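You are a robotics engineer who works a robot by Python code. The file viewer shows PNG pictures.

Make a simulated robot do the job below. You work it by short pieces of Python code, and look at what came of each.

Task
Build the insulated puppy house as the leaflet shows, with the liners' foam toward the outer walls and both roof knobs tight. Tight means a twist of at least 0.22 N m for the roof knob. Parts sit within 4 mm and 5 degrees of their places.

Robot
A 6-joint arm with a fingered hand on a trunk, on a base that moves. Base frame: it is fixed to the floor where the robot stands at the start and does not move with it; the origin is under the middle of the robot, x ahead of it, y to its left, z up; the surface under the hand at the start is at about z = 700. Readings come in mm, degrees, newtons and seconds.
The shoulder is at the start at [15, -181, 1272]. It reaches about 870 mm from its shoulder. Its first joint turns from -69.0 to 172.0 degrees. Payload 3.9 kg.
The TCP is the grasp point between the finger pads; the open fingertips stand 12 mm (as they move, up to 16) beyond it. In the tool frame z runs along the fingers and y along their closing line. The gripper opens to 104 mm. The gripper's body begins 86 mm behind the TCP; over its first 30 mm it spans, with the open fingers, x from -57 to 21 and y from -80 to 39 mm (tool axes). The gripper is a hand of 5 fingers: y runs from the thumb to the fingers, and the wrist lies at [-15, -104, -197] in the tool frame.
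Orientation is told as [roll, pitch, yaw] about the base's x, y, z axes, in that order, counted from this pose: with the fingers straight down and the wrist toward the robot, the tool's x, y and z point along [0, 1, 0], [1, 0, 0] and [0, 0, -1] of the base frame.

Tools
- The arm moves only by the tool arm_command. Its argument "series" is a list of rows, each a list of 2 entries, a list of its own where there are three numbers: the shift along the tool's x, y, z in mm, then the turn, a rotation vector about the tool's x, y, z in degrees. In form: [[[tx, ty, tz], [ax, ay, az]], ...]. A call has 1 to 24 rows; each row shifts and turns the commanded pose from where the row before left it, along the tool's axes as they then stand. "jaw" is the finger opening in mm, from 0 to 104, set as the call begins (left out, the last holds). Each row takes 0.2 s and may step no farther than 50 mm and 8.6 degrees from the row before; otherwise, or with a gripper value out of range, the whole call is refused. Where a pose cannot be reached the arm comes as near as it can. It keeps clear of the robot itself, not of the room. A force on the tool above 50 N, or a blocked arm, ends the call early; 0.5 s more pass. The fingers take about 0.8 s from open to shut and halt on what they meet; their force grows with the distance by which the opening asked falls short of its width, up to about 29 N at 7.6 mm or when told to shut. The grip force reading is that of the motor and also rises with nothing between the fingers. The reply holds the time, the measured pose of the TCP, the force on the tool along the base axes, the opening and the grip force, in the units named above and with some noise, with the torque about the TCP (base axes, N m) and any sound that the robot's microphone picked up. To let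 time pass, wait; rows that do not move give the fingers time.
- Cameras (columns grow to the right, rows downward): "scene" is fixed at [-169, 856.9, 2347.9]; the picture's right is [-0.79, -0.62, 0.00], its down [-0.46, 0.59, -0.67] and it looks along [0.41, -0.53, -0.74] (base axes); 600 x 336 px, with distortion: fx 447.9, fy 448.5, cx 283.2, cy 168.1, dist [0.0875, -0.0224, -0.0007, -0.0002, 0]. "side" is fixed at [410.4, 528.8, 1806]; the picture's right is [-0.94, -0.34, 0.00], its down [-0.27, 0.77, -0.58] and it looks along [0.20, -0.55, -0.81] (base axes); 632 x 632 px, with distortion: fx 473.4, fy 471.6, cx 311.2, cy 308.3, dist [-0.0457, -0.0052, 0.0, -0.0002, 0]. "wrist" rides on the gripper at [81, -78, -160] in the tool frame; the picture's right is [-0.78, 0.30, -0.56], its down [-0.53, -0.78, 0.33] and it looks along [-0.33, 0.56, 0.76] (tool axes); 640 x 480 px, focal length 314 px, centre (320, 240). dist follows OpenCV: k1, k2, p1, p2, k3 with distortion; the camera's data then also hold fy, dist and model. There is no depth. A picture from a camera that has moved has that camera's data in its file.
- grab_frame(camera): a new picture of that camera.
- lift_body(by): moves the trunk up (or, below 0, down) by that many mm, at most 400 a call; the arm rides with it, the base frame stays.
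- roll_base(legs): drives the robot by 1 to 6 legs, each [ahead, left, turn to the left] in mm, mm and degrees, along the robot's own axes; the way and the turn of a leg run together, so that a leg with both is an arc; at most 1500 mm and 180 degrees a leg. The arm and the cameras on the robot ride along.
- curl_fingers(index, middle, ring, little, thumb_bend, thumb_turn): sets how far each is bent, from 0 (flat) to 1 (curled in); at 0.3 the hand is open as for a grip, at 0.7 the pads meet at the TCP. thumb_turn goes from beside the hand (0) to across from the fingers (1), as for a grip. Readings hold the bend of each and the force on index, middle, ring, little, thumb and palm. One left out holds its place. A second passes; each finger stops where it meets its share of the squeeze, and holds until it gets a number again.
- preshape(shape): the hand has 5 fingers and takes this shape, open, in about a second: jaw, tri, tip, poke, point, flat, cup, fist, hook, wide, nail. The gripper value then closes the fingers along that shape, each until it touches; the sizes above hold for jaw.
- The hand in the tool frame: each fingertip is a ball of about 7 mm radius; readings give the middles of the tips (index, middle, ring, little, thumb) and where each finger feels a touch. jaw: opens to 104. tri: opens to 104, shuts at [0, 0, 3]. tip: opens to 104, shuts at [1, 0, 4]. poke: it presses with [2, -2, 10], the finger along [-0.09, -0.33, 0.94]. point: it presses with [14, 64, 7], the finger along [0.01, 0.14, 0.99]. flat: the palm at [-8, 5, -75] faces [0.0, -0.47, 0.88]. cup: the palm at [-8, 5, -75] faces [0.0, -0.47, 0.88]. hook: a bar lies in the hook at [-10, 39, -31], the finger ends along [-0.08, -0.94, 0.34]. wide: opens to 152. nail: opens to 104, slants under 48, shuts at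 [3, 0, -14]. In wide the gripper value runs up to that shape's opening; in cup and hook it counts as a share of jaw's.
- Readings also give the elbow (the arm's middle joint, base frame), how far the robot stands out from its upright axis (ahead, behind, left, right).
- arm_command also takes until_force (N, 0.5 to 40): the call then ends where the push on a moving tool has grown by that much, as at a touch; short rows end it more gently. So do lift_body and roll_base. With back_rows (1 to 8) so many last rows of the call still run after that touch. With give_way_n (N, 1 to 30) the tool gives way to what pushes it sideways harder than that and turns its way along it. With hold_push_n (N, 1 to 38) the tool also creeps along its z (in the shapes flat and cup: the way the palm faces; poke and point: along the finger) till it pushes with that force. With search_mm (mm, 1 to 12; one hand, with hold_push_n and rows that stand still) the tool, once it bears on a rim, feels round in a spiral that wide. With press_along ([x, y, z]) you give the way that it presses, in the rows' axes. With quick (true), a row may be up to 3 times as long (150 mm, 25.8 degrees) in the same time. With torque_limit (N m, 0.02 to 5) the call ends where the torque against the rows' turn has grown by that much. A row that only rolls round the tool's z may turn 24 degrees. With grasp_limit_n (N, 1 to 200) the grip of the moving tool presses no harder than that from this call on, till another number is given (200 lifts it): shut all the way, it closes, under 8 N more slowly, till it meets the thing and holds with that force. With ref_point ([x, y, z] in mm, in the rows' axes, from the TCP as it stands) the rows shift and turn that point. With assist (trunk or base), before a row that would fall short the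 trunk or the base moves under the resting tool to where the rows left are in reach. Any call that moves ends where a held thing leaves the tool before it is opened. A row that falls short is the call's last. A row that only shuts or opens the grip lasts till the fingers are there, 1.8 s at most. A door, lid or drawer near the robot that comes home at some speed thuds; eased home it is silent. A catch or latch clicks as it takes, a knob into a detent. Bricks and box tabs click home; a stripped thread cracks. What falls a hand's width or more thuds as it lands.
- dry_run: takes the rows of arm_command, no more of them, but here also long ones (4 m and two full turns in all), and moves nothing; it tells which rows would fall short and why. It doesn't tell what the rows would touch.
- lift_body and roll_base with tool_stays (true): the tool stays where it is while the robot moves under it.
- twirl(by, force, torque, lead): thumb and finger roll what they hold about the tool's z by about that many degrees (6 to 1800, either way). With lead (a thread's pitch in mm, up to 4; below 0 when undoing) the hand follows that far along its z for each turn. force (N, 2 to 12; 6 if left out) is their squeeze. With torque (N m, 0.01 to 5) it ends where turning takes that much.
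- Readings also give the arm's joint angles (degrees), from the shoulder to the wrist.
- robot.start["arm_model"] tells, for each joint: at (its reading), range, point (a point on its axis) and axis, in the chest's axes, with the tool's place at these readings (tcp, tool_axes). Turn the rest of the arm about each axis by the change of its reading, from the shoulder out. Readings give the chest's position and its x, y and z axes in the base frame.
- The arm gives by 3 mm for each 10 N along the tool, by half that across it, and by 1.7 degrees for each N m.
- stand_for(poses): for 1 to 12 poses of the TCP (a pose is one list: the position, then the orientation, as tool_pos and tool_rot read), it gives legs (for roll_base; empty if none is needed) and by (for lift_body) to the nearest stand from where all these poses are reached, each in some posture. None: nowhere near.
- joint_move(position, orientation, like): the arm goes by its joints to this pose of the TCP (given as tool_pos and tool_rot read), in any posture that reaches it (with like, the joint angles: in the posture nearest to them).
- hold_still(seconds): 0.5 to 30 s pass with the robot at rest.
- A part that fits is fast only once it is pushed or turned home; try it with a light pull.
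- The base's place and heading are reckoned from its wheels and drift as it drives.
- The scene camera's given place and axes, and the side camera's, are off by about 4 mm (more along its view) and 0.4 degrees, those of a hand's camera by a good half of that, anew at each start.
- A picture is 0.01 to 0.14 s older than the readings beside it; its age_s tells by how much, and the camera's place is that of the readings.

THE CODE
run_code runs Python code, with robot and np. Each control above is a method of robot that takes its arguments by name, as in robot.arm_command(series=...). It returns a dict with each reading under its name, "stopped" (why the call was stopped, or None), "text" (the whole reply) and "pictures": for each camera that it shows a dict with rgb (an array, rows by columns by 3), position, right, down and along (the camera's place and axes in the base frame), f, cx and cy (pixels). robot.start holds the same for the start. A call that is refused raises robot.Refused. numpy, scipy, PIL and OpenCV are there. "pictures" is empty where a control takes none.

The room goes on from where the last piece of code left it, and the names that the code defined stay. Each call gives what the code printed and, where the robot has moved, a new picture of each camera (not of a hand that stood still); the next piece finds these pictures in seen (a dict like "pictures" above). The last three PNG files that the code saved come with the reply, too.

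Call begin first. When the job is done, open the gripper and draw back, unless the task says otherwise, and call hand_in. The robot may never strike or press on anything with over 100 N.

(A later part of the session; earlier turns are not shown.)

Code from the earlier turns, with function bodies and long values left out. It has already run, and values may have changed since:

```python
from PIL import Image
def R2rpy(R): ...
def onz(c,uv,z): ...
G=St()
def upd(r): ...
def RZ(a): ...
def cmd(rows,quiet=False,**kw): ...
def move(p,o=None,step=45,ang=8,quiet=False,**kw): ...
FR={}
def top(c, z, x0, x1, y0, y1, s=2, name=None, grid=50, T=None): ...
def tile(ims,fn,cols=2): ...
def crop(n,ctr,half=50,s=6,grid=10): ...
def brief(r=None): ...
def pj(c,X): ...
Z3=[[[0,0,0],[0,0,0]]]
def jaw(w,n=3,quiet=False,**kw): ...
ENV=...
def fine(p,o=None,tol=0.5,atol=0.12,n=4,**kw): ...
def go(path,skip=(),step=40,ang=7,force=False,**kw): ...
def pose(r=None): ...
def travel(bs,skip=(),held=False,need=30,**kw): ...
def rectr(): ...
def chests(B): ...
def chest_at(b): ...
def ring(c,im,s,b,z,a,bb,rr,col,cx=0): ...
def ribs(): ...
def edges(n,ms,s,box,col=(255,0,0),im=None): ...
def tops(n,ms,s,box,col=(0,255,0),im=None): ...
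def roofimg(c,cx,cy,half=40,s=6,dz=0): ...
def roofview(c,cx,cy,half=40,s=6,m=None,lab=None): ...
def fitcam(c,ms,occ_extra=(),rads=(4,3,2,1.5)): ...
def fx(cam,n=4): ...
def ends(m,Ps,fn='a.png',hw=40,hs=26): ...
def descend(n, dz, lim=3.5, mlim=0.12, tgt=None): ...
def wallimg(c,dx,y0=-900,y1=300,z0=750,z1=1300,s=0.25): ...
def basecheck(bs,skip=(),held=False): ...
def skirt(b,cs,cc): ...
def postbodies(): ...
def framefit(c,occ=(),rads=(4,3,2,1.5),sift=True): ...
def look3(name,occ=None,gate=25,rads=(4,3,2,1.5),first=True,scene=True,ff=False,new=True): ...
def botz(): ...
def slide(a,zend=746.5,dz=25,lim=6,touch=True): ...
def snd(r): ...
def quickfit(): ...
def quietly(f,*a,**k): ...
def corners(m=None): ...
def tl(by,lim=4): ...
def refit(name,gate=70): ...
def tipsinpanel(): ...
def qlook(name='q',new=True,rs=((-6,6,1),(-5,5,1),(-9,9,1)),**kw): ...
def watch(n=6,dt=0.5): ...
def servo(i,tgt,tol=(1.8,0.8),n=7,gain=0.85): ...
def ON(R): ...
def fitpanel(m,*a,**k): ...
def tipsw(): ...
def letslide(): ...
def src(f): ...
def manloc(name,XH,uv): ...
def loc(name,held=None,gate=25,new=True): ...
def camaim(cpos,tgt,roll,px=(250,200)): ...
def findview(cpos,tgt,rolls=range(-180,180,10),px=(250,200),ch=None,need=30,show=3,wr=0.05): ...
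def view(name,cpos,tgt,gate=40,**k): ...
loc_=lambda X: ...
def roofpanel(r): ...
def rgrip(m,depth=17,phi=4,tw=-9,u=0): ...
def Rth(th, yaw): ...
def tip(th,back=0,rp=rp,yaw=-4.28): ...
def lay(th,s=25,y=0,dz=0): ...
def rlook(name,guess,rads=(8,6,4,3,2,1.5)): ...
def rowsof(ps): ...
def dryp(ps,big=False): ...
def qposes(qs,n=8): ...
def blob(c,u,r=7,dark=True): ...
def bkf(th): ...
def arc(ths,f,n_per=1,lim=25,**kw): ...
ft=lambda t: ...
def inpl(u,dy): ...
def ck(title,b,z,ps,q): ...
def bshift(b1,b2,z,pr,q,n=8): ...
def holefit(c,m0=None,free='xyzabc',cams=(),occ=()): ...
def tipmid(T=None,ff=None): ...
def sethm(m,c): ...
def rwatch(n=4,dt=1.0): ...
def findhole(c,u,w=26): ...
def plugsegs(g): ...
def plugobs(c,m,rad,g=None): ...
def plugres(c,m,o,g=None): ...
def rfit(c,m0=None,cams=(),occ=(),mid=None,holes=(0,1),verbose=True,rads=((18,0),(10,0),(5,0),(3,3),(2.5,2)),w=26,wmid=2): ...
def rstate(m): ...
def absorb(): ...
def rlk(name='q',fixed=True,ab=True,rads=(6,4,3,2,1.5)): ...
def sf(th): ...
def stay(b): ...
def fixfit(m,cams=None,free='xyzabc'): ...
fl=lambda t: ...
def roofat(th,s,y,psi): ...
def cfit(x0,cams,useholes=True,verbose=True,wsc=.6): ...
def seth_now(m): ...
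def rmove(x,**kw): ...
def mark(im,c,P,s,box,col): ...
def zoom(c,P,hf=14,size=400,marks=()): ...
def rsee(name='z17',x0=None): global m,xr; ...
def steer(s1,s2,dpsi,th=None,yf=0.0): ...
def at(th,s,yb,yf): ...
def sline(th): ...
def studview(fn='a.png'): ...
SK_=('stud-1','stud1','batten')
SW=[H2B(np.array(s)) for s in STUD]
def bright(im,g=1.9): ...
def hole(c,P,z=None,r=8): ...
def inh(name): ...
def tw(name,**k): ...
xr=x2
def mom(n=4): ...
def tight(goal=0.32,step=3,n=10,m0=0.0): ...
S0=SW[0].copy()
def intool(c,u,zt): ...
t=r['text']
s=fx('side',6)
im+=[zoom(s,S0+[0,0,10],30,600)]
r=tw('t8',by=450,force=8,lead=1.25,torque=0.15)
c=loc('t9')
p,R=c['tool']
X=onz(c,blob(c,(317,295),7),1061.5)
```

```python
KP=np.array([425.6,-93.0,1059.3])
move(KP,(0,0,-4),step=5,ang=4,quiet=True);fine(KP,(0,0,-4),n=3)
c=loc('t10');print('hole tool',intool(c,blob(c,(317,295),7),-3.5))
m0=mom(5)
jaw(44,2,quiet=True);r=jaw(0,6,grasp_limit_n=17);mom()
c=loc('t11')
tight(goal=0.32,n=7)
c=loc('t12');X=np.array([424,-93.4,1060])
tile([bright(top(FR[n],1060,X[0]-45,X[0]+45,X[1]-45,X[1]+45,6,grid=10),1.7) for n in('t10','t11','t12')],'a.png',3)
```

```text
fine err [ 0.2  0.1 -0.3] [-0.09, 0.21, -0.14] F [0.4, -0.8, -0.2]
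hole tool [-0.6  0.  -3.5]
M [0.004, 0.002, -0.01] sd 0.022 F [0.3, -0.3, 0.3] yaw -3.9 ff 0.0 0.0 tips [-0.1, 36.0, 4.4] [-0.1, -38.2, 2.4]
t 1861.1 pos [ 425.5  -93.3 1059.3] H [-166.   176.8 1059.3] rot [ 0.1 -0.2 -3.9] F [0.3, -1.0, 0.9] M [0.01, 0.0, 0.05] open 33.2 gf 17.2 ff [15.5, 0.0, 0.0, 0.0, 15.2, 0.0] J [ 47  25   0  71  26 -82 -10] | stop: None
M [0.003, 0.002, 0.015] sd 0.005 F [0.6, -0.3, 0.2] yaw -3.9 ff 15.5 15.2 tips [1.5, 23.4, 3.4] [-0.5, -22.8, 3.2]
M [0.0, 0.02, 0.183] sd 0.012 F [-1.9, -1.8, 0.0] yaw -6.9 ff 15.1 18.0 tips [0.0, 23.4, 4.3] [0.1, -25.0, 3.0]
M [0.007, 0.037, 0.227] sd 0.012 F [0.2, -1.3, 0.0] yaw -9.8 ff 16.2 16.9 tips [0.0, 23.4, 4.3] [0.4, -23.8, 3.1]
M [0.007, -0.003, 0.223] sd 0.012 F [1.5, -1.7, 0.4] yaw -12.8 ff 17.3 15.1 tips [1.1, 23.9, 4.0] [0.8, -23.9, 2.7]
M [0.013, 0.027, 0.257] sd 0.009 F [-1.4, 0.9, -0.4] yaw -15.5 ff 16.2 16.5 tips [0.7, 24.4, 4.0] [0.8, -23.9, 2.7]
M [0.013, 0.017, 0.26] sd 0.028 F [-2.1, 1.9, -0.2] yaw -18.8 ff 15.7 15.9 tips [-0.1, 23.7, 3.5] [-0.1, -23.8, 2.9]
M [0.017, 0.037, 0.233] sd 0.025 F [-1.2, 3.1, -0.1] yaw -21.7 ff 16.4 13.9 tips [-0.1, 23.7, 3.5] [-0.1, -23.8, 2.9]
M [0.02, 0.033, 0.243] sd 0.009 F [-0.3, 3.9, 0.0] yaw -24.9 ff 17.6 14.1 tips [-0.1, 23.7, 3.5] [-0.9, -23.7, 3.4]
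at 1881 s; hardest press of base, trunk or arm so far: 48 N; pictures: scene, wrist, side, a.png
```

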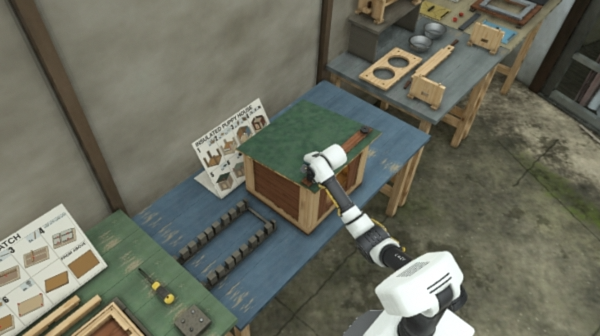

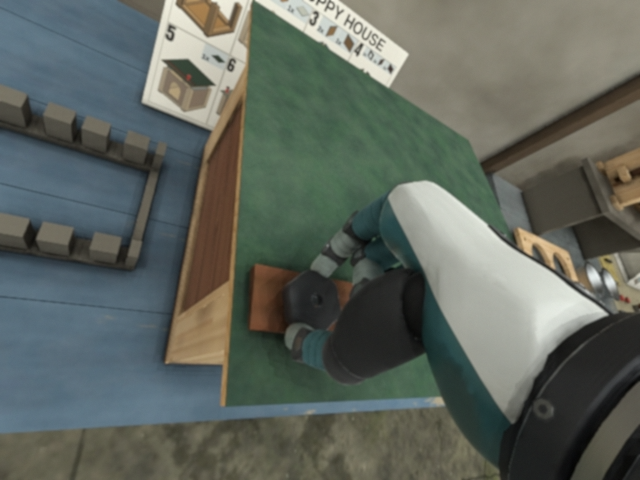

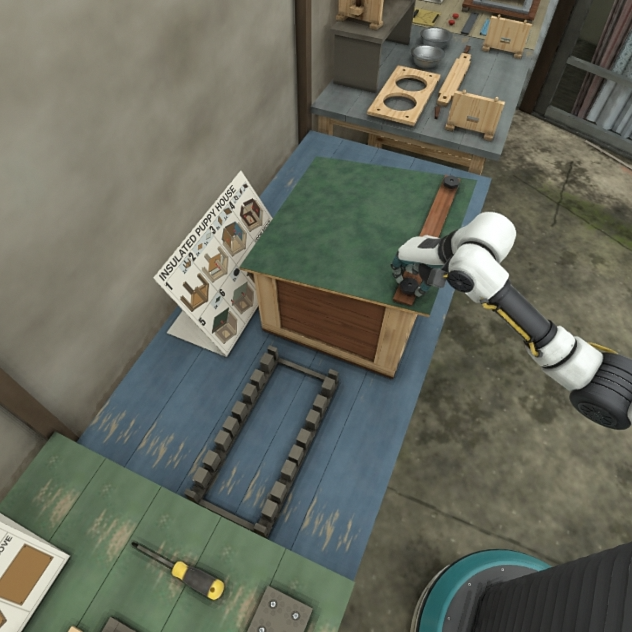

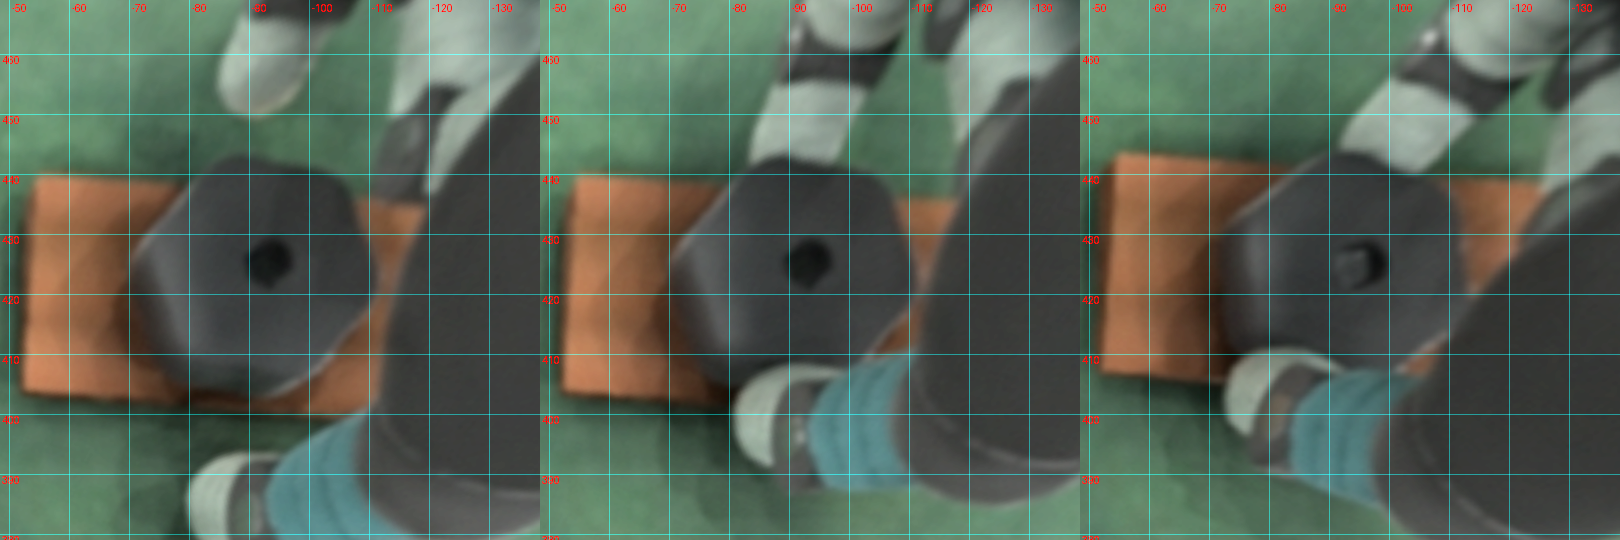

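```python
def tight2(goal=0.32,step=5,n=10):
    F=np.array(G.r['wrist_force'])
    for i in range(n):
        R=pose()[1];Fw=RZ(G.D[2])@F;d=np.clip(0.15*Fw,-0.7,0.7);d[2]=0;d=R.T@d
        r=cmd([[(d/2).tolist(),[0,0,step/2]]]*2+Z3,quiet=True,torque_limit=0.3)
        if r['stopped']: print('STOP',r['stopped'])
        m=mom(3);F=np.array(G.r['wrist_force'])
        if m[2]>=goal or r['stopped'] or np.linalg.norm(F)>9 or R2rpy(pose()[1])[2]<-62: break
tight2(n=8)
c=loc('t13');brief()
tile([bright(top(FR[n],1060,X[0]-45,X[0]+45,X[1]-45,X[1]+45,6,grid=10),1.7) for n in('t12','t13')],'a.png',3)
```

```text
M [0.013, 0.027, 0.277] sd 0.012 F [-0.5, 3.6, -0.0] yaw -29.8 ff 16.7 14.9 tips [2.3, 24.0, 4.0] [-0.3, -24.7, 3.0]
M [0.037, -0.023, 0.28] sd 0.024 F [1.5, 2.6, -0.0] yaw -34.6 ff 18.5 13.9 tips [-0.2, 24.3, 3.8] [-0.7, -22.3, 3.1]
M [0.04, 0.037, 0.333] sd 0.019 F [2.2, 4.5, -0.5] yaw -39.6 ff 19.2 14.1 tips [-0.2, 24.3, 3.8] [-0.7, -22.3, 3.1]
t 1887.9 pos [ 428.5  -90.4 1059.6] H [-163.3  179.9 1059.6] rot [  0.4  -0.5 -39.6] F [2.6, 4.1, 0.5] M [0.07, 0.02, 0.32] open 30.9 gf 16.7 ff [19.2, 0.0, 0.1, 0.1, 14.2, 0.0] J [ 46  16   0  72  -3 -84  25] | stop: None
at 1888 s; hardest press of base, trunk or arm so far: 48 N; pictures: scene, wrist, side, a.png
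```

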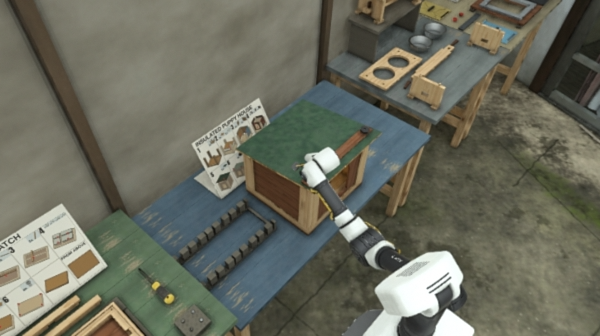

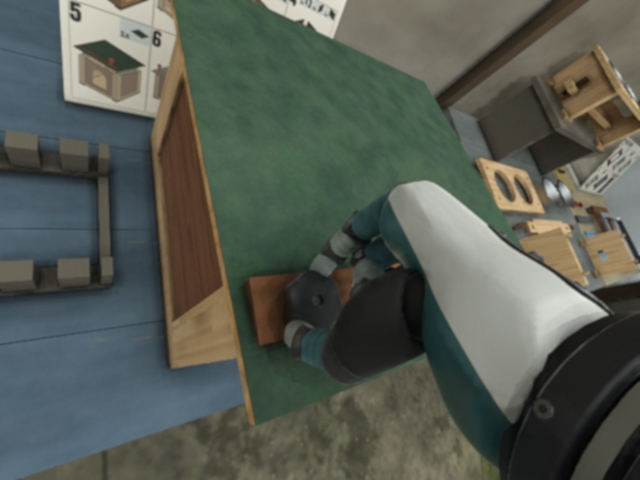

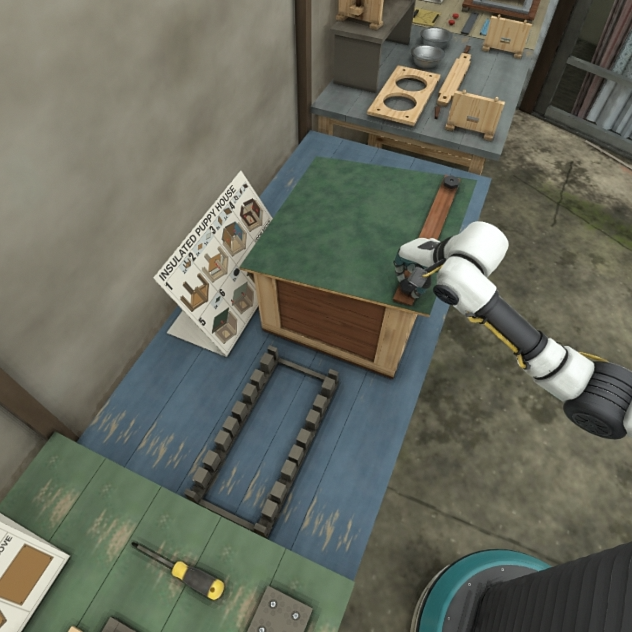

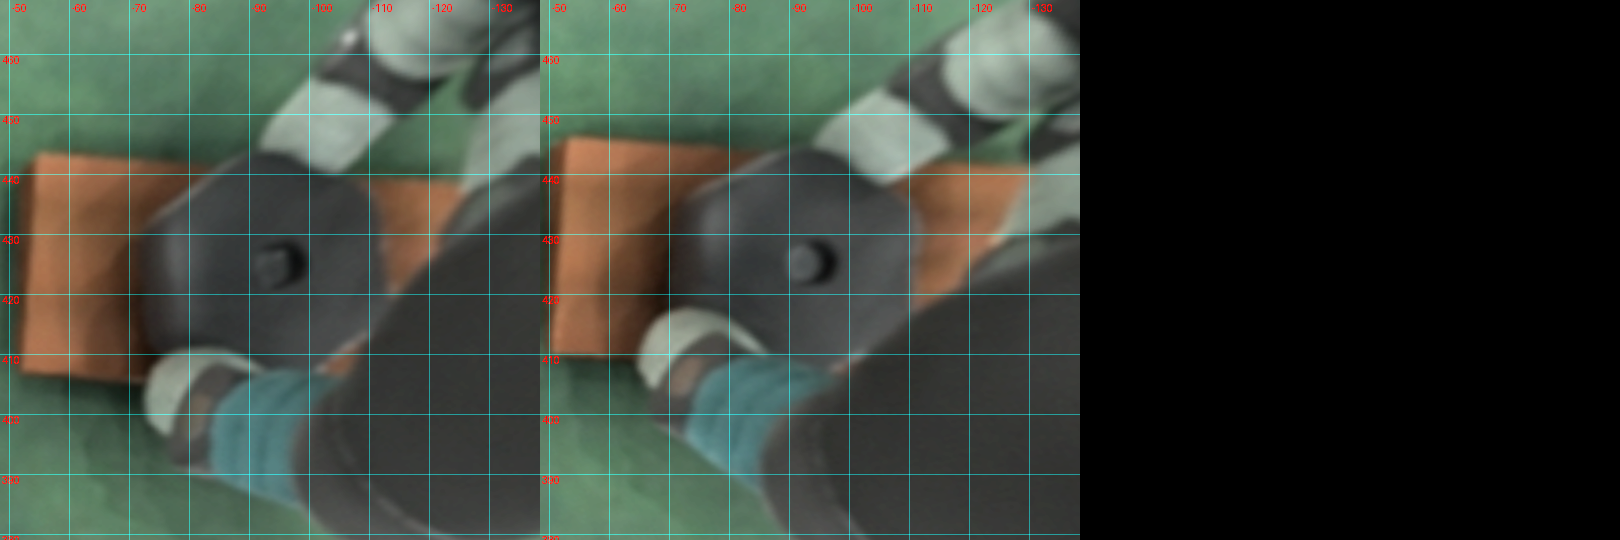

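```python
jaw(60,5,grasp_limit_n=15);tl(20,5)
go([(pose()[0]+[0,0,60],(0,0,-30))],skip=SK_);c=loc('t14')
ENV['knobB']=dict(p=np.array([SW[0][0],SW[0][1],1043.]),R=np.eye(3),d=np.array([40.,40,20,20]))
go([((330,-150,1160),(0,0,-30))],skip=SK_)
G.nosift=False;c=loc('t15',gate=30);G.nosift=True
cams=[fx('side',6),fx('scene',6)]
x2,m2=cfit(xr,cams,useholes=0)
s=cams[0]
tile([zoom(s,SW[0],18,500,marks=[(SW[0]+[0,0,5.5],(255,0,0))]),zoom(s,SW[1],18,500,marks=[(SW[1]+[0,0,5.5],(255,0,0))]),bright(top(FR['t14'],1060,X[0]-45,X[0]+45,X[1]-45,X[1]+45,5.5,grid=10),1.5)],'a.png',3)
```

```text
t 1890.7 pos [ 428.7  -89.8 1059.4] H [-163.1  180.6 1059.4] rot [  0.5  -0.4 -38.9] F [-0.9, 0.1, -0.3] M [-0.01, 0.01, -0.01] open 60.7 gf 0.1 ff [0.0, 0.0, 0.0, 0.0, 0.0, 0.1] J [ 46  16   0  71  -3 -84  24] | stop: None
trunk 20 z 1080.3 F [0.4, 0.1, 0.4] 
    [ 427.5  -91.8 1140.3] q [ 51.  19.   0.  75.   4. -91.  14.] ok True marg 24 det 1.32 clr 93 ('roofF', 17)
t 1893.7 pos [ 428.3  -91.  1139.9] H [-163.4  179.4 1139.9] rot [ -0.1  -0.1 -30.1] F [0.6, -0.1, -1.0] M [0.0, 0.0, 0.01] open 60.7 gf 0.1 ff [0.1, 0.0, 0.0, 0.1, 0.1, 0.1] J [ 52  19   0  74   4 -90  14] | stop: None
    [ 330. -150. 1160.] q [ 38.  39.   0.  95.  24. -98.  21.] ok True marg 17 det 0.81 clr 102 ('knobB', 17)
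t 1896.0 pos [ 326.4 -153.1 1160.7] H [-260.6  110.2 1160.7] rot [ -0.   -0.1 -30.2] F [-0.2, 0.0, -0.5] M [-0.02, 0.01, 0.05] open 60.7 gf 0.2 ff [0.0, 0.0, 0.0, 0.1, 0.0, 0.0] J [ 38  39   0  94  25 -97  21] | stop: None
reloc n 30 inl 28 med 0.25 shift at cam [-0.8  0.1] yaw -0.05
D [-15.76, -114.88, -25.81] base [-151.6  387.8   -5.9]
pnp n 30 med 0.25 dp [-0.9  0.5  0.9] dr [-0.02, 0.02, 0.0]
tool corr [-0.7  0.8  0.7] [-0.02, 0.1, -0.02]
cfit th 8.11 s 22.6 y -2.5 psi -0.18 holes [-163.8  174.8 1028. ] [-164.9 -177.4 1028.2] hres []
at 1897 s; hardest press of base, trunk or arm so far: 48 N; pictures: scene, wrist, side, a.png
```

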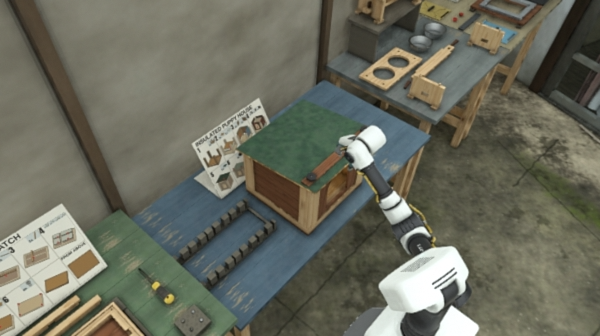

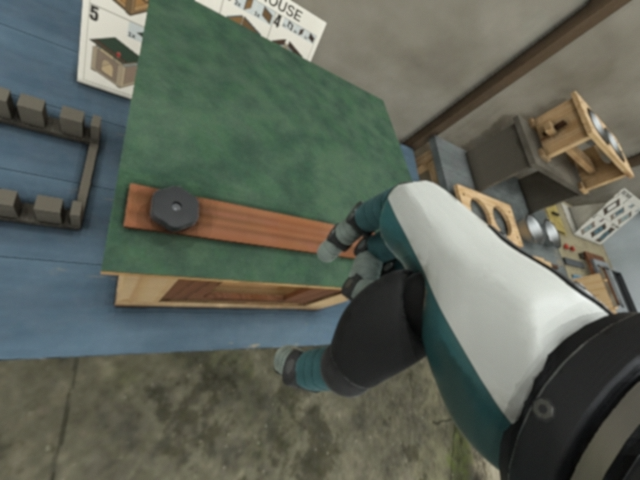

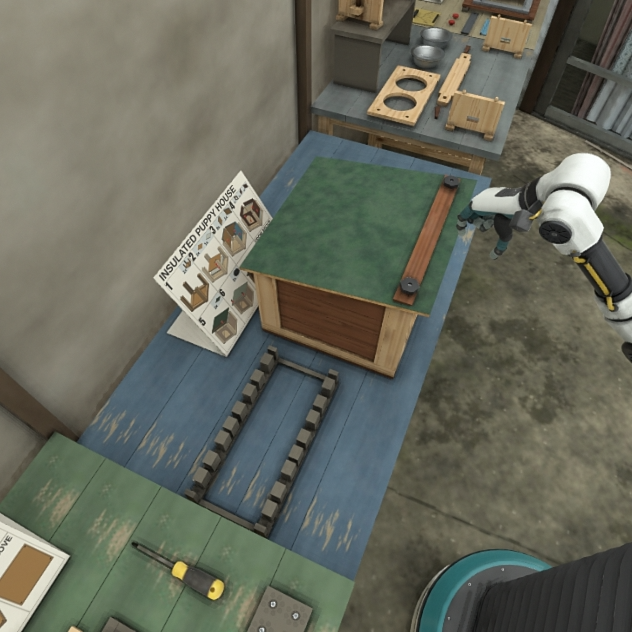

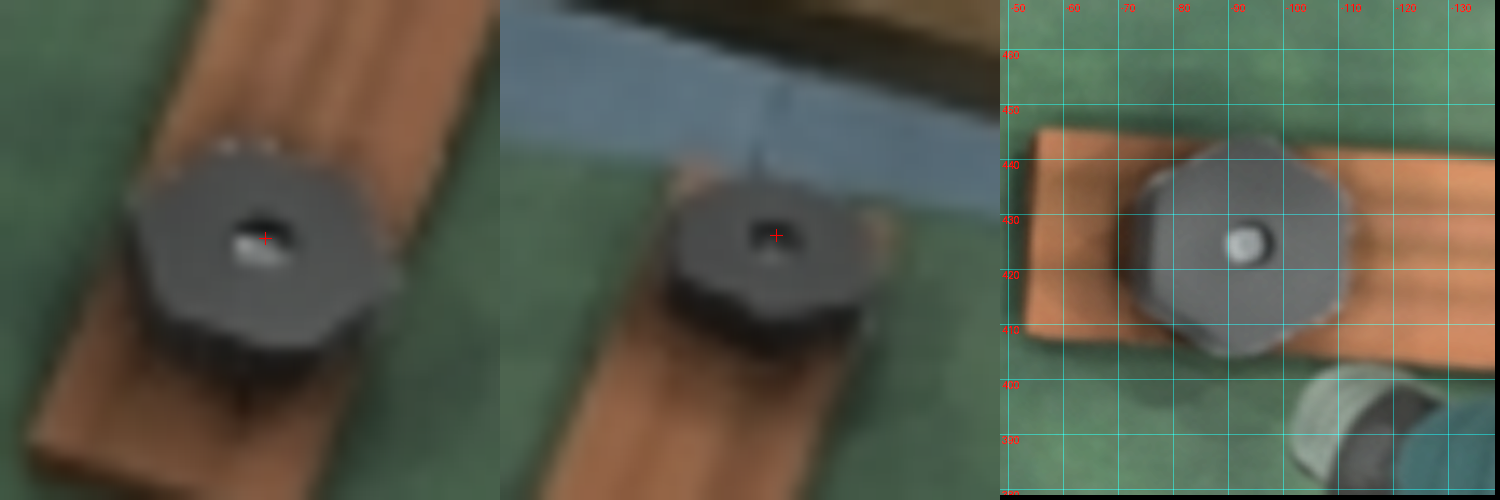

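```python
travel([(-165,45,-7)])
go([(SW[1]+[0,0,90],(0,0,0))],skip=SK_)
c=loc('u10');P=SW[1]+[0,0,5.5];ub=blob(c,pj(c,P[None])[0],7,dark=False);X=onz(c,ub,1057);print(ub,X)
tile([bright(top(c,1060,X[0]-45,X[0]+45,X[1]-45,X[1]+45,7,grid=10),1.5)],'a.png',1)
```

```text
basecheck (90, array([-161.9,  124.1,   -5.9])) body 240
t 1899.7 pos [ 302.  -509.9 1161.4] H [-259.5 -247.5 1161.4] rot [  0.1   0.  -31. ] F [0.8, -0.3, 0.2] M [-0.02, -0.03, -0.02] open 60.7 gf 0.0 ff [0.0, 0.0, 0.0, 0.0, 0.0, 0.1] J [ 38  40   0  94  25 -97  21] | stop: None
base [-166.8   36.    -6.5]
    [ 399.8 -445.2 1145.8] q [ 53.  26.   0.  74.  29. -92. -12.] ok True marg 19 det 0.90 clr 102 ('knobA', 17)
t 1901.8 pos [ 402.5 -443.5 1144.5] H [-164.1 -174.1 1144.5] rot [-0.1 -0.1 -0.3] F [0.2, 0.0, 0.4] M [0.02, 0.0, 0.03] open 60.7 gf 0.0 ff [0.1, 0.1, 0.0, 0.1, 0.0, 0.1] J [ 53  25   0  72  28 -91 -13] | stop: None
[257. 318.] [ 404.6 -446.  1057. ]
at 1902 s; hardest press of base, trunk or arm so far: 48 N; pictures: scene, wrist, side, a.png
```

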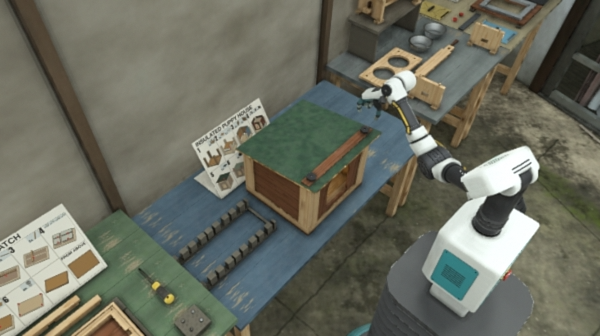

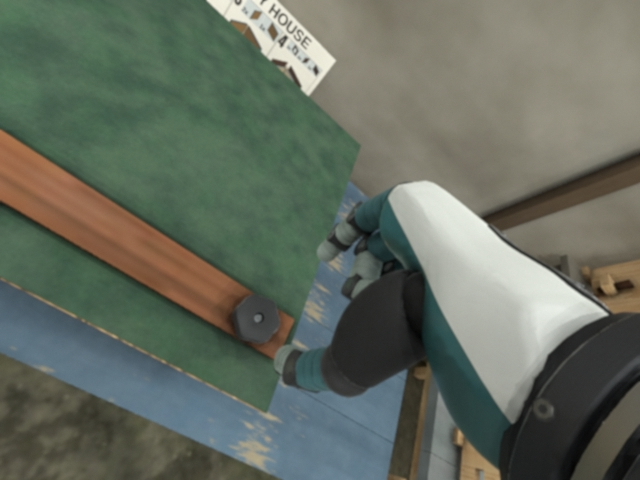

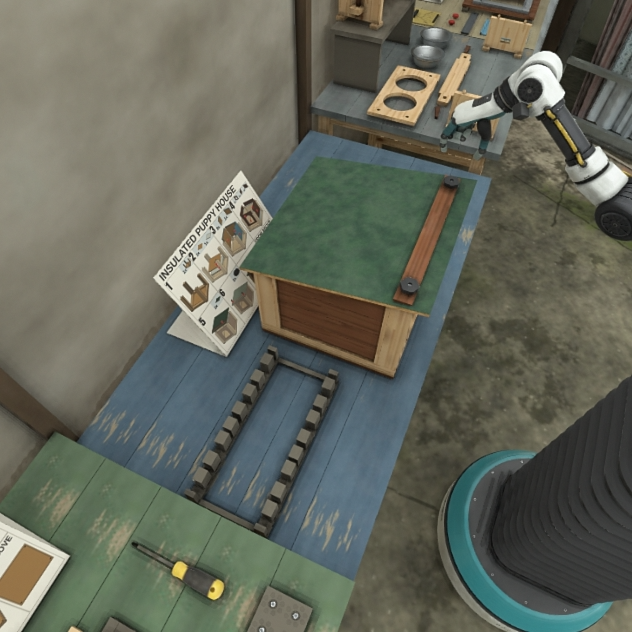

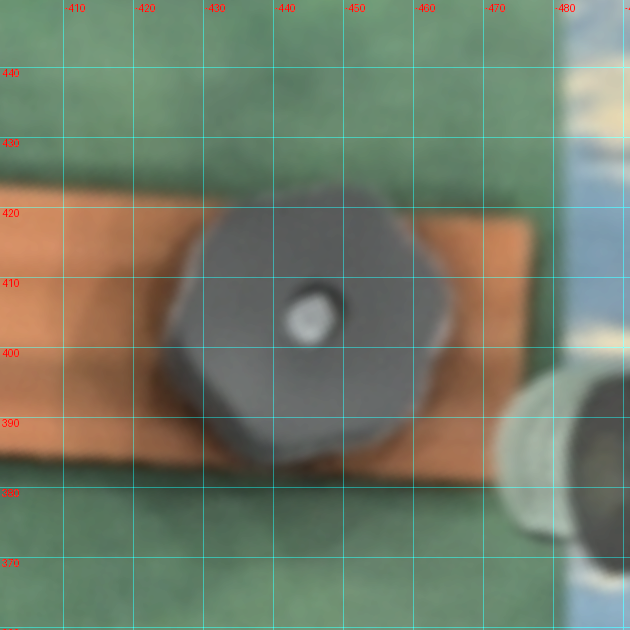

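```python
KP=np.array([405.5,-445.5,1058.5])
move(KP+[0,0,25],(0,0,11),step=15,ang=4,quiet=True,until_force=3);fine(KP+[0,0,22],(0,0,11),n=2)
c=loc('u11');ht=intool(c,blob(c,pj(c,(KP+[0,0,3])[None])[0],6),22-3);print('hole tool',ht)
move(KP,(0,0,11),step=5,quiet=True,until_force=3);fine(KP,(0,0,11),n=2,until_force=3)
c=loc('u12');ht=intool(c,blob(c,(317,295),7),-4);print('hole tool',ht);brief()
tile([bright(crop(n,(305,300),45,8,10),1.5) for n in('u11','u12')],'a.png',2)
```

```text
fine err [ 0.7  0.4 -0.8] [0.29, 0.06, 0.21] F [-0.4, 0.4, -0.3]
hole tool [-0.5  1.1 19. ]
fine err [ 0.1  0.9 -0.3] [-0.17, 0.37, 0.21] F [-0.5, 0.3, 0.4]
hole tool [ 0.9 -0.5 -4. ]
t 1910.1 pos [ 405.5 -446.4 1059. ] H [-160.8 -176.7 1059. ] rot [ 0.1 -0.4 10.8] F [-0.4, -0.5, -0.1] M [-0.01, 0.01, -0.01] open 60.7 gf 0.1 ff [0.1, 0.0, 0.1, 0.0, 0.0, 0.1] J [ 49  26   0  64  37 -81 -27] | stop: None
at 1910 s; hardest press of base, trunk or arm so far: 48 N; pictures: scene, wrist, side, a.png
```

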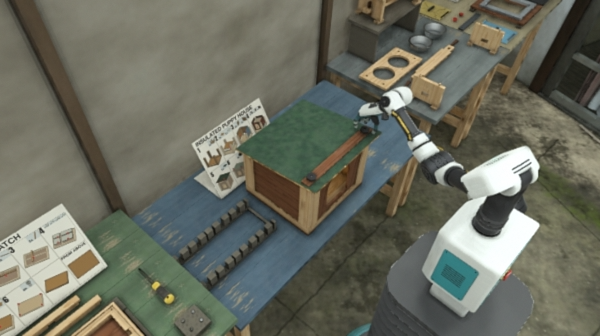

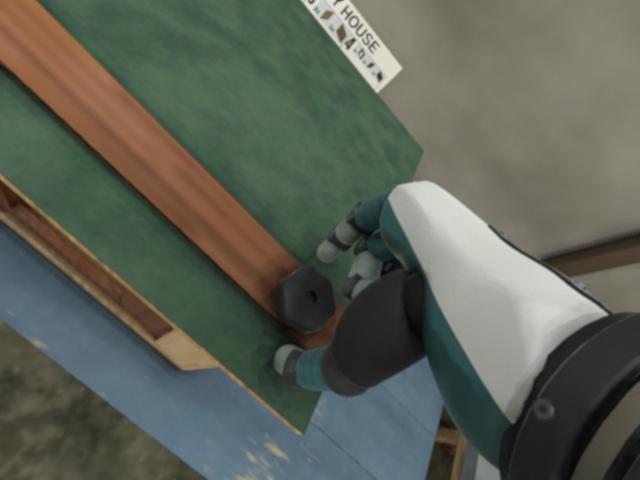

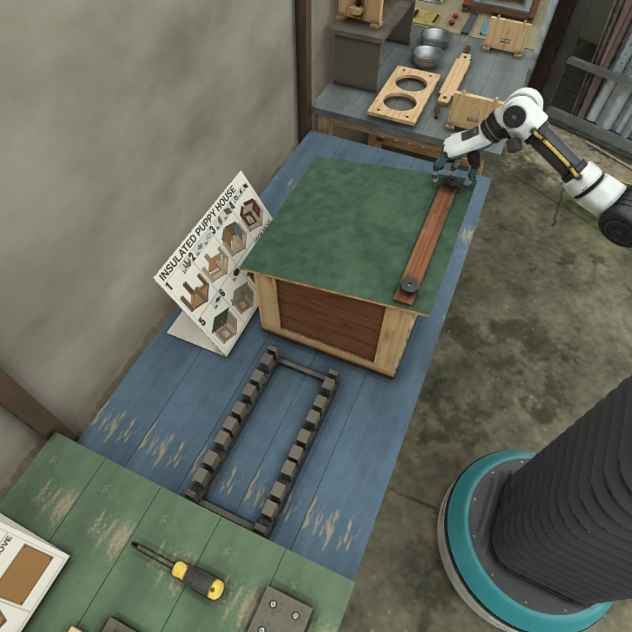

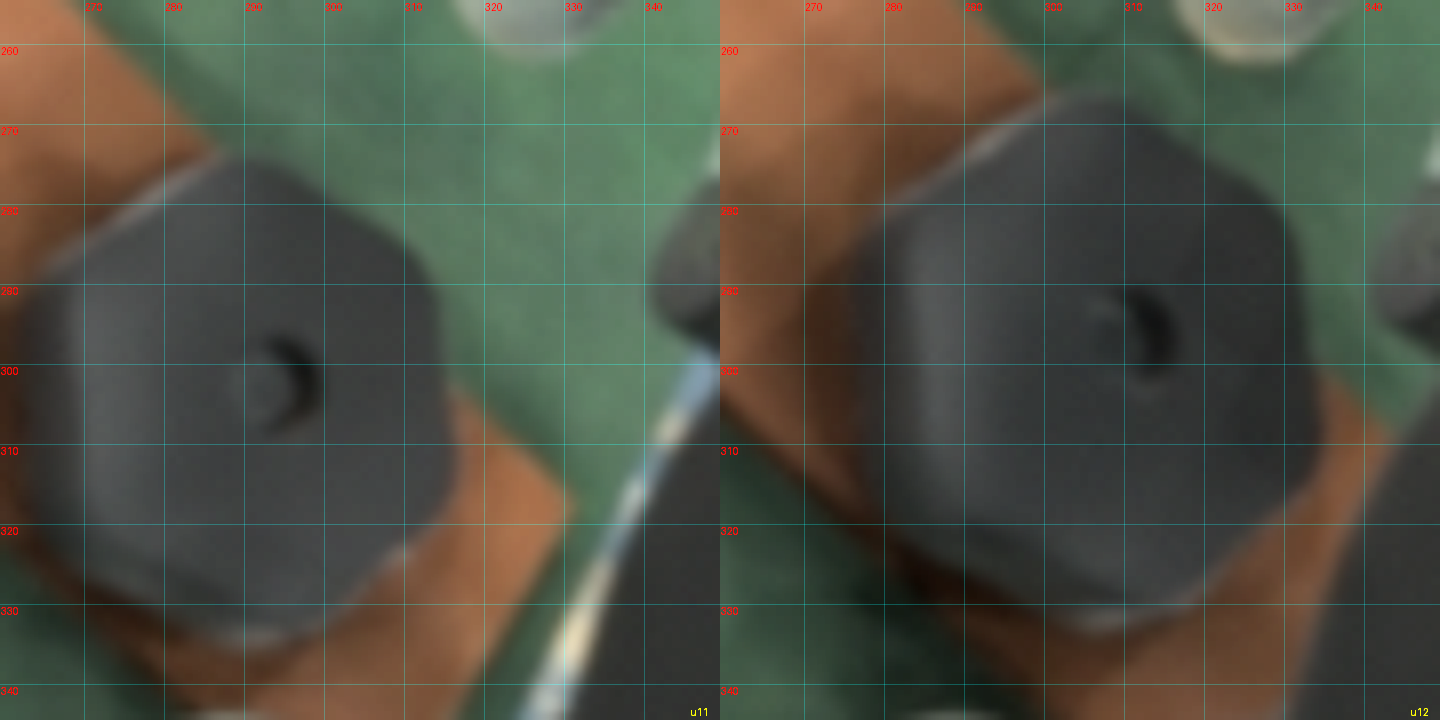

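```python
ht=intool(FR['u12'],(311.3,296.5),-3.5);print(ht)
cmd([[[float(ht[0]+0.3),float(ht[1]),0.5],[0,0,0]]]+Z3,quiet=True);c=loc('u13');brief()
m0=mom(4)
jaw(44,2,quiet=True);r=jaw(0,6,grasp_limit_n=17);mom(3);c=loc('u14')
tight2(goal=0.32,step=3,n=6)
c=loc('u15');jaw(60,5,grasp_limit_n=15);c=loc('u16')
X=np.array([404.5,-445.5,1060])
tile([bright(top(FR[n],1060,X[0]-40,X[0]+40,X[1]-40,X[1]+40,5.5,grid=10),1.7) for n in('u13','u14','u15','u16')],'a.png',4)
```

```text
[ 2.  -1.6 -3.5]
t 1911.3 pos [ 403.2 -444.5 1057.2] H [-163.2 -175.  1057.2] rot [ 0.2 -0.4 11.1] F [-0.1, 0.3, -1.1] M [0.0, 0.02, -0.02] open 60.7 gf 0.1 ff [0.1, 0.1, 0.0, 0.1, 0.0, 0.0] J [ 48  27   0  65  37 -82 -27] | stop: None
M [0.008, -0.01, -0.018] sd 0.019 F [0.1, -0.2, -0.2] yaw 11.1 ff 0.1 0.0 tips [0.0, 37.0, 4.1] [0.1, -38.3, 3.3]
t 1917.1 pos [ 403.9 -444.2 1057. ] H [-162.6 -174.7 1057. ] rot [ 0.2 -0.4 11.1] F [1.0, 1.2, 1.4] M [-0.01, -0.03, -0.03] open 36.1 gf 7.3 ff [7.7, 0.1, 0.0, 0.0, 6.3, 0.0] J [ 48  27   0  65  37 -82 -27] | stop: None
M [-0.003, 0.007, -0.003] sd 0.026 F [1.3, 1.7, 0.0] yaw 11.1 ff 8.0 6.3 tips [0.5, 25.7, 3.5] [0.4, -23.5, 2.3]
M [-0.01, -0.003, 0.033] sd 0.029 F [-0.0, 0.8, 0.4] yaw 8.1 ff 13.1 13.1 tips [-0.3, 25.4, 3.9] [2.2, -22.6, 3.0]
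M [-0.02, 0.01, 0.03] sd 0.014 F [-1.1, -0.6, 0.2] yaw 5.2 ff 14.3 15.5 tips [1.2, 24.2, 3.7] [0.2, -23.8, 2.9]
M [-0.013, 0.02, 0.187] sd 0.012 F [-1.3, 2.1, 1.1] yaw 2.4 ff 13.9 14.4 tips [1.6, 24.1, 3.4] [0.4, -23.2, 2.4]
M [0.01, 0.01, 0.26] sd 0.008 F [-0.5, 0.8, -0.2] yaw -0.4 ff 13.7 14.2 tips [1.6, 24.1, 3.4] [0.4, -23.2, 2.4]
M [0.003, -0.02, 0.28] sd 0.014 F [0.2, -1.5, 0.1] yaw -3.4 ff 15.3 15.6 tips [1.6, 24.1, 3.4] [0.4, -23.2, 2.4]
M [0.013, -0.003, 0.357] sd 0.017 F [0.3, -0.2, -0.3] yaw -6.5 ff 15.7 15.7 tips [0.2, 23.8, 3.1] [1.8, -23.1, 2.6]
t 1935.7 pos [ 404.1 -446.4 1057.4] H [-162.3 -176.9 1057.4] rot [ 0.4 -0.3 -7. ] F [0.7, -0.2, -0.2] M [0.0, 0.02, 0.02] open 61.4 gf 0.0 ff [0.0, 0.0, 0.0, 0.0, 0.1, 0.0] J [ 44  24   0  71  24 -80  -7] | stop: None
at 1936 s; hardest press of base, trunk or arm so far: 48 N; pictures: scene, wrist, side, a.png
```

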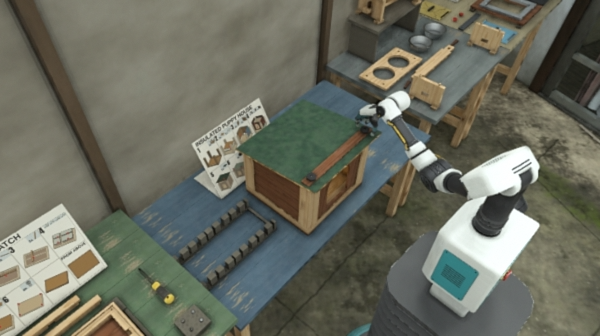

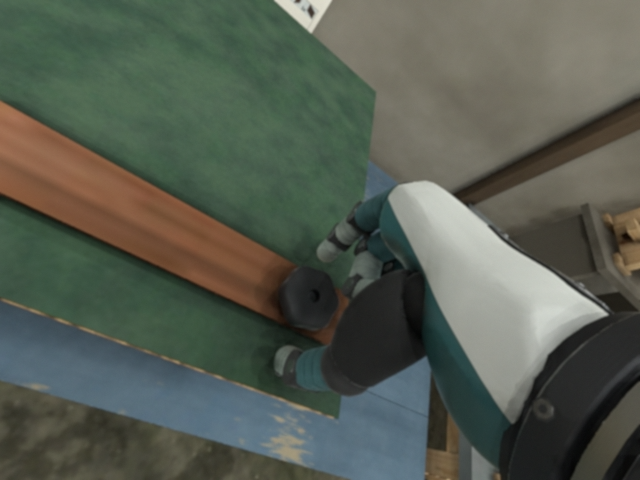

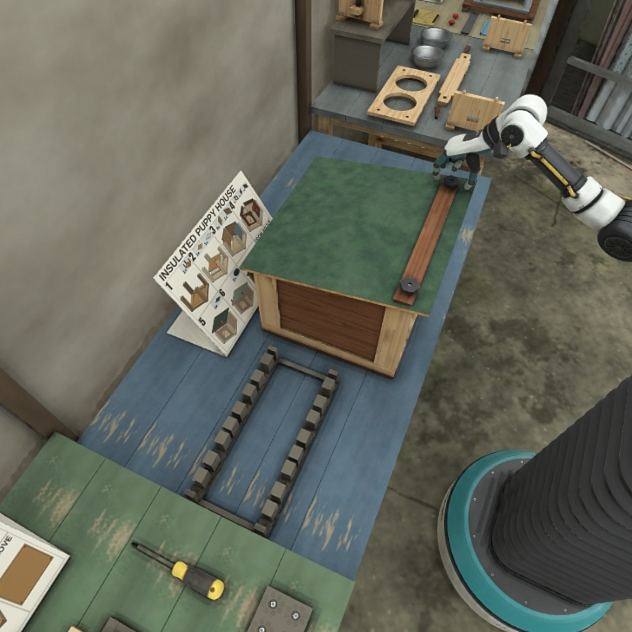

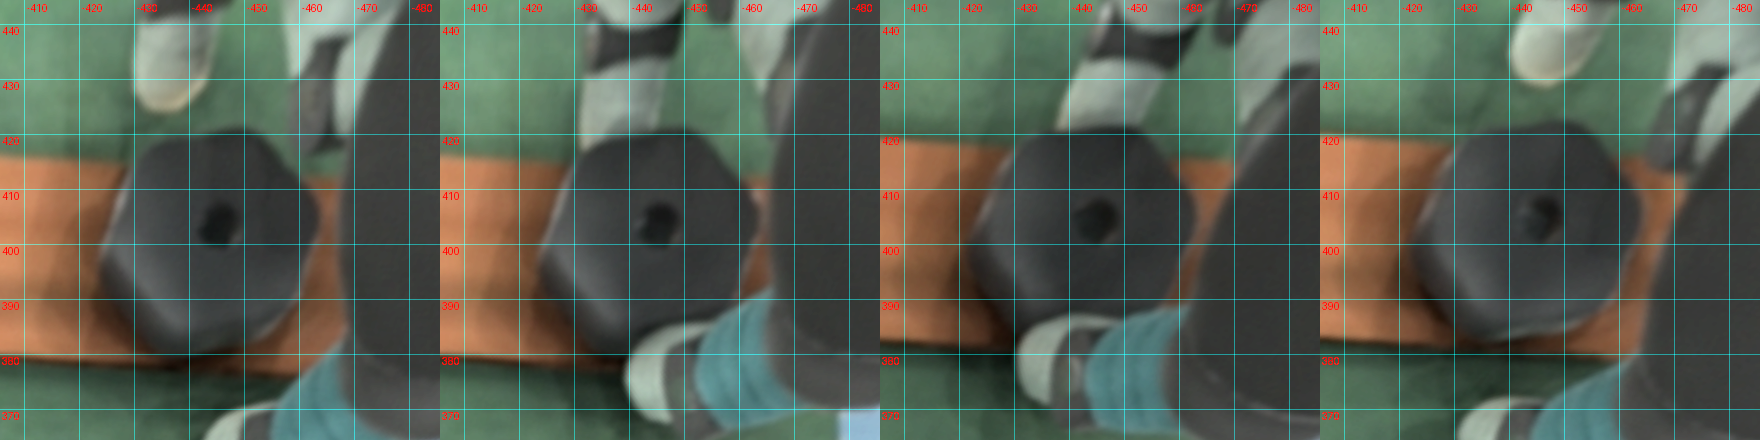

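```python
tl(25,5)
go([(pose()[0]+[0,0,70],(0,0,-10))],skip=('knobA','stud-1','stud1','batten'))
travel([(-480,60,-5)])
r=upd(robot.preshape(shape='jaw'));jaw(90,4,grasp_limit_n=200,quiet=True)
G.nosift=False
try:
    c=view('z1',(-20,-230,1080),(420,-265,870),gate=60,px=(230,230))
except Exception as e: print('view failed',e);c=loc('z1',gate=60)
brief()
Image.fromarray(c['rgb']).resize((1280,960),Image.BICUBIC).save('a.png')
```

```text
>> out of reach, approached as far as the arm can: row 1
trunk 25 z 1066.8 F [-0.8, 0.9, -0.2] 
    [ 403.1 -444.8 1136.8] q [ 50.  24.   0.  76.  21. -90.  -3.] ok True marg 25 det 1.22 clr 74 ('roofF', 17)
t 1938.1 pos [ 401.6 -447.  1135.7] H [-164.7 -177.6 1135.7] rot [  0.1   0.  -10. ] F [0.5, 0.5, -0.5] M [-0.05, 0.0, 0.0] open 61.4 gf 0.1 ff [0.0, 0.0, 0.0, 0.0, 0.0, 0.0] J [ 50  24   0  74  21 -89  -4] | stop: None
basecheck (57, array([-219.1,   40. ,   -6.5])) body 301
t 1941.3 pos [  96.  -403.4 1135.9] H [-472.6 -155.9 1135.9] rot [-0.2  0.  -8.2] F [0.3, 0.3, -0.5] M [-0.03, 0.02, -0.03] open 61.4 gf 0.1 ff [0.0, 0.0, 0.1, 0.0, 0.1, 0.1] J [ 50  24   0  75  21 -89  -4] | stop: None
base [-486.3   63.7   -5. ]
  roll -30 p [ 136.6 -304.4  990.4] q [ 20.  15.   0.  83.  28. -31.  -9.] clr 179 marg 38
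jpath n 21 clr 162 det 0.75 marg 26 goal q [ 20.  15.   0.  83.  28. -31.  -9.]
reloc: too few
tool corr [ 0.8 -0.1 -0.4] [0.05, -0.05, -0.04]
t 1946.6 pos [ 135.5 -306.2  988.6] H [-440.1  -56.1  988.6] rot [  6.4 -35.7  -4.8] F [0.0, -0.1, -0.8] M [0.01, -0.01, -0.01] open 90.7 gf 0.1 ff [0.0, 0.0, 0.0, 0.0, 0.1, 0.0] J [ 21  16   0  82  29 -31 -10] | stop: None
at 1947 s; hardest press of base, trunk or arm so far: 48 N; pictures: scene, wrist, side, a.png
```

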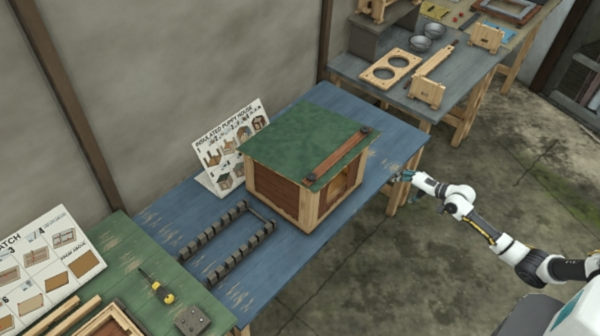

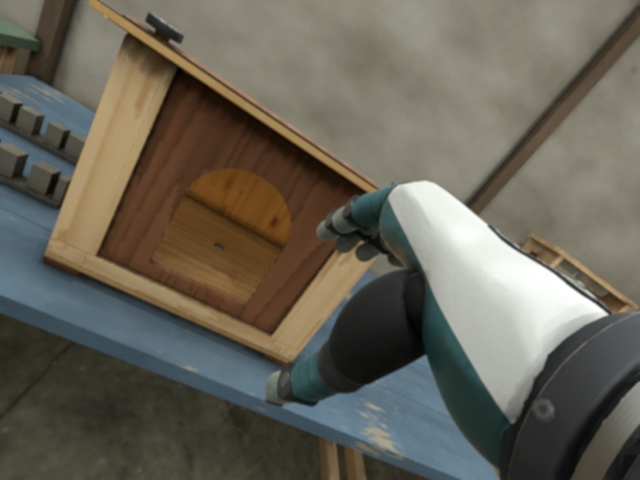

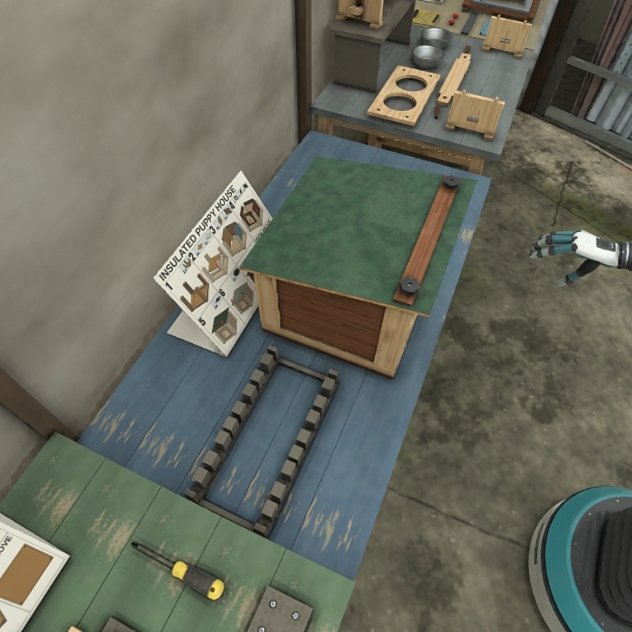

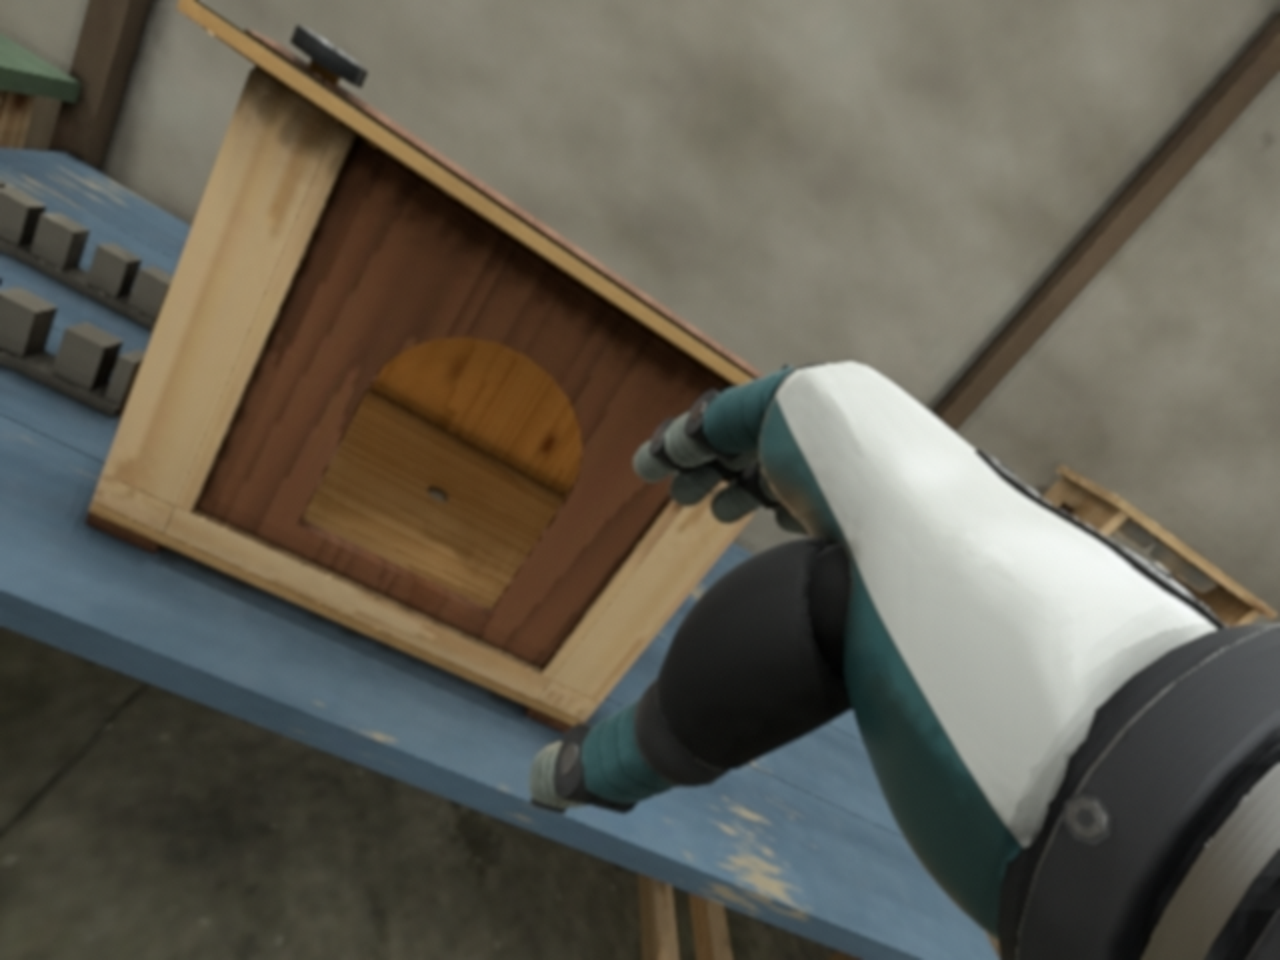

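```python
G.nosift=True;ims=[]
for i,(n,cp) in enumerate((('z2',(60,-120,1085)),('z3',(40,-400,1085)))):
    try:
        c=view(n,cp,SW[i]+[0,0,-5],px=(250,200))
        g=c['rgb'].astype(float).sum(2);u=pj(c,SW[i][None])[0];print(u)
        ims.append(bright(crop(n,u,45,8,100),1.4))
    except Exception as e: print(n,'failed',e)
tile(ims,'a.png',2);brief()
```

```text
roll -40 p [ 244.1 -172.1 1046.5] q [ 35.   0.   0.  68.  42. -22. -46.] clr 83 marg 23
jpath n 14 clr 83 det 0.64 marg 23 goal q [ 35.   0.   0.  68.  42. -22. -46.]
[252.6 197.8]
  roll -110 p [ 220.2 -465.5 1121.4] q [  44.   23.    0.   60.   43.  -29. -101.] clr 116 marg 46
jpath n 20 clr 79 det 0.64 marg 24 goal q [  44.   23.    0.   60.   43.  -29. -101.]
[254.5 199.7]
t 1956.0 pos [ 220.9 -465.9 1121. ] H [-343.6 -209.4 1121. ] rot [-73.3  -5.7  47. ] F [0.1, 0.2, -0.3] M [-0.01, 0.01, -0.05] open 90.7 gf 0.1 ff [0.0, 0.0, 0.1, 0.0, 0.1, 0.0] J [  46   23    0   58   45  -28 -104] | stop: None
at 1956 s; hardest press of base, trunk or arm so far: 48 N; pictures: scene, wrist, side, a.png
```

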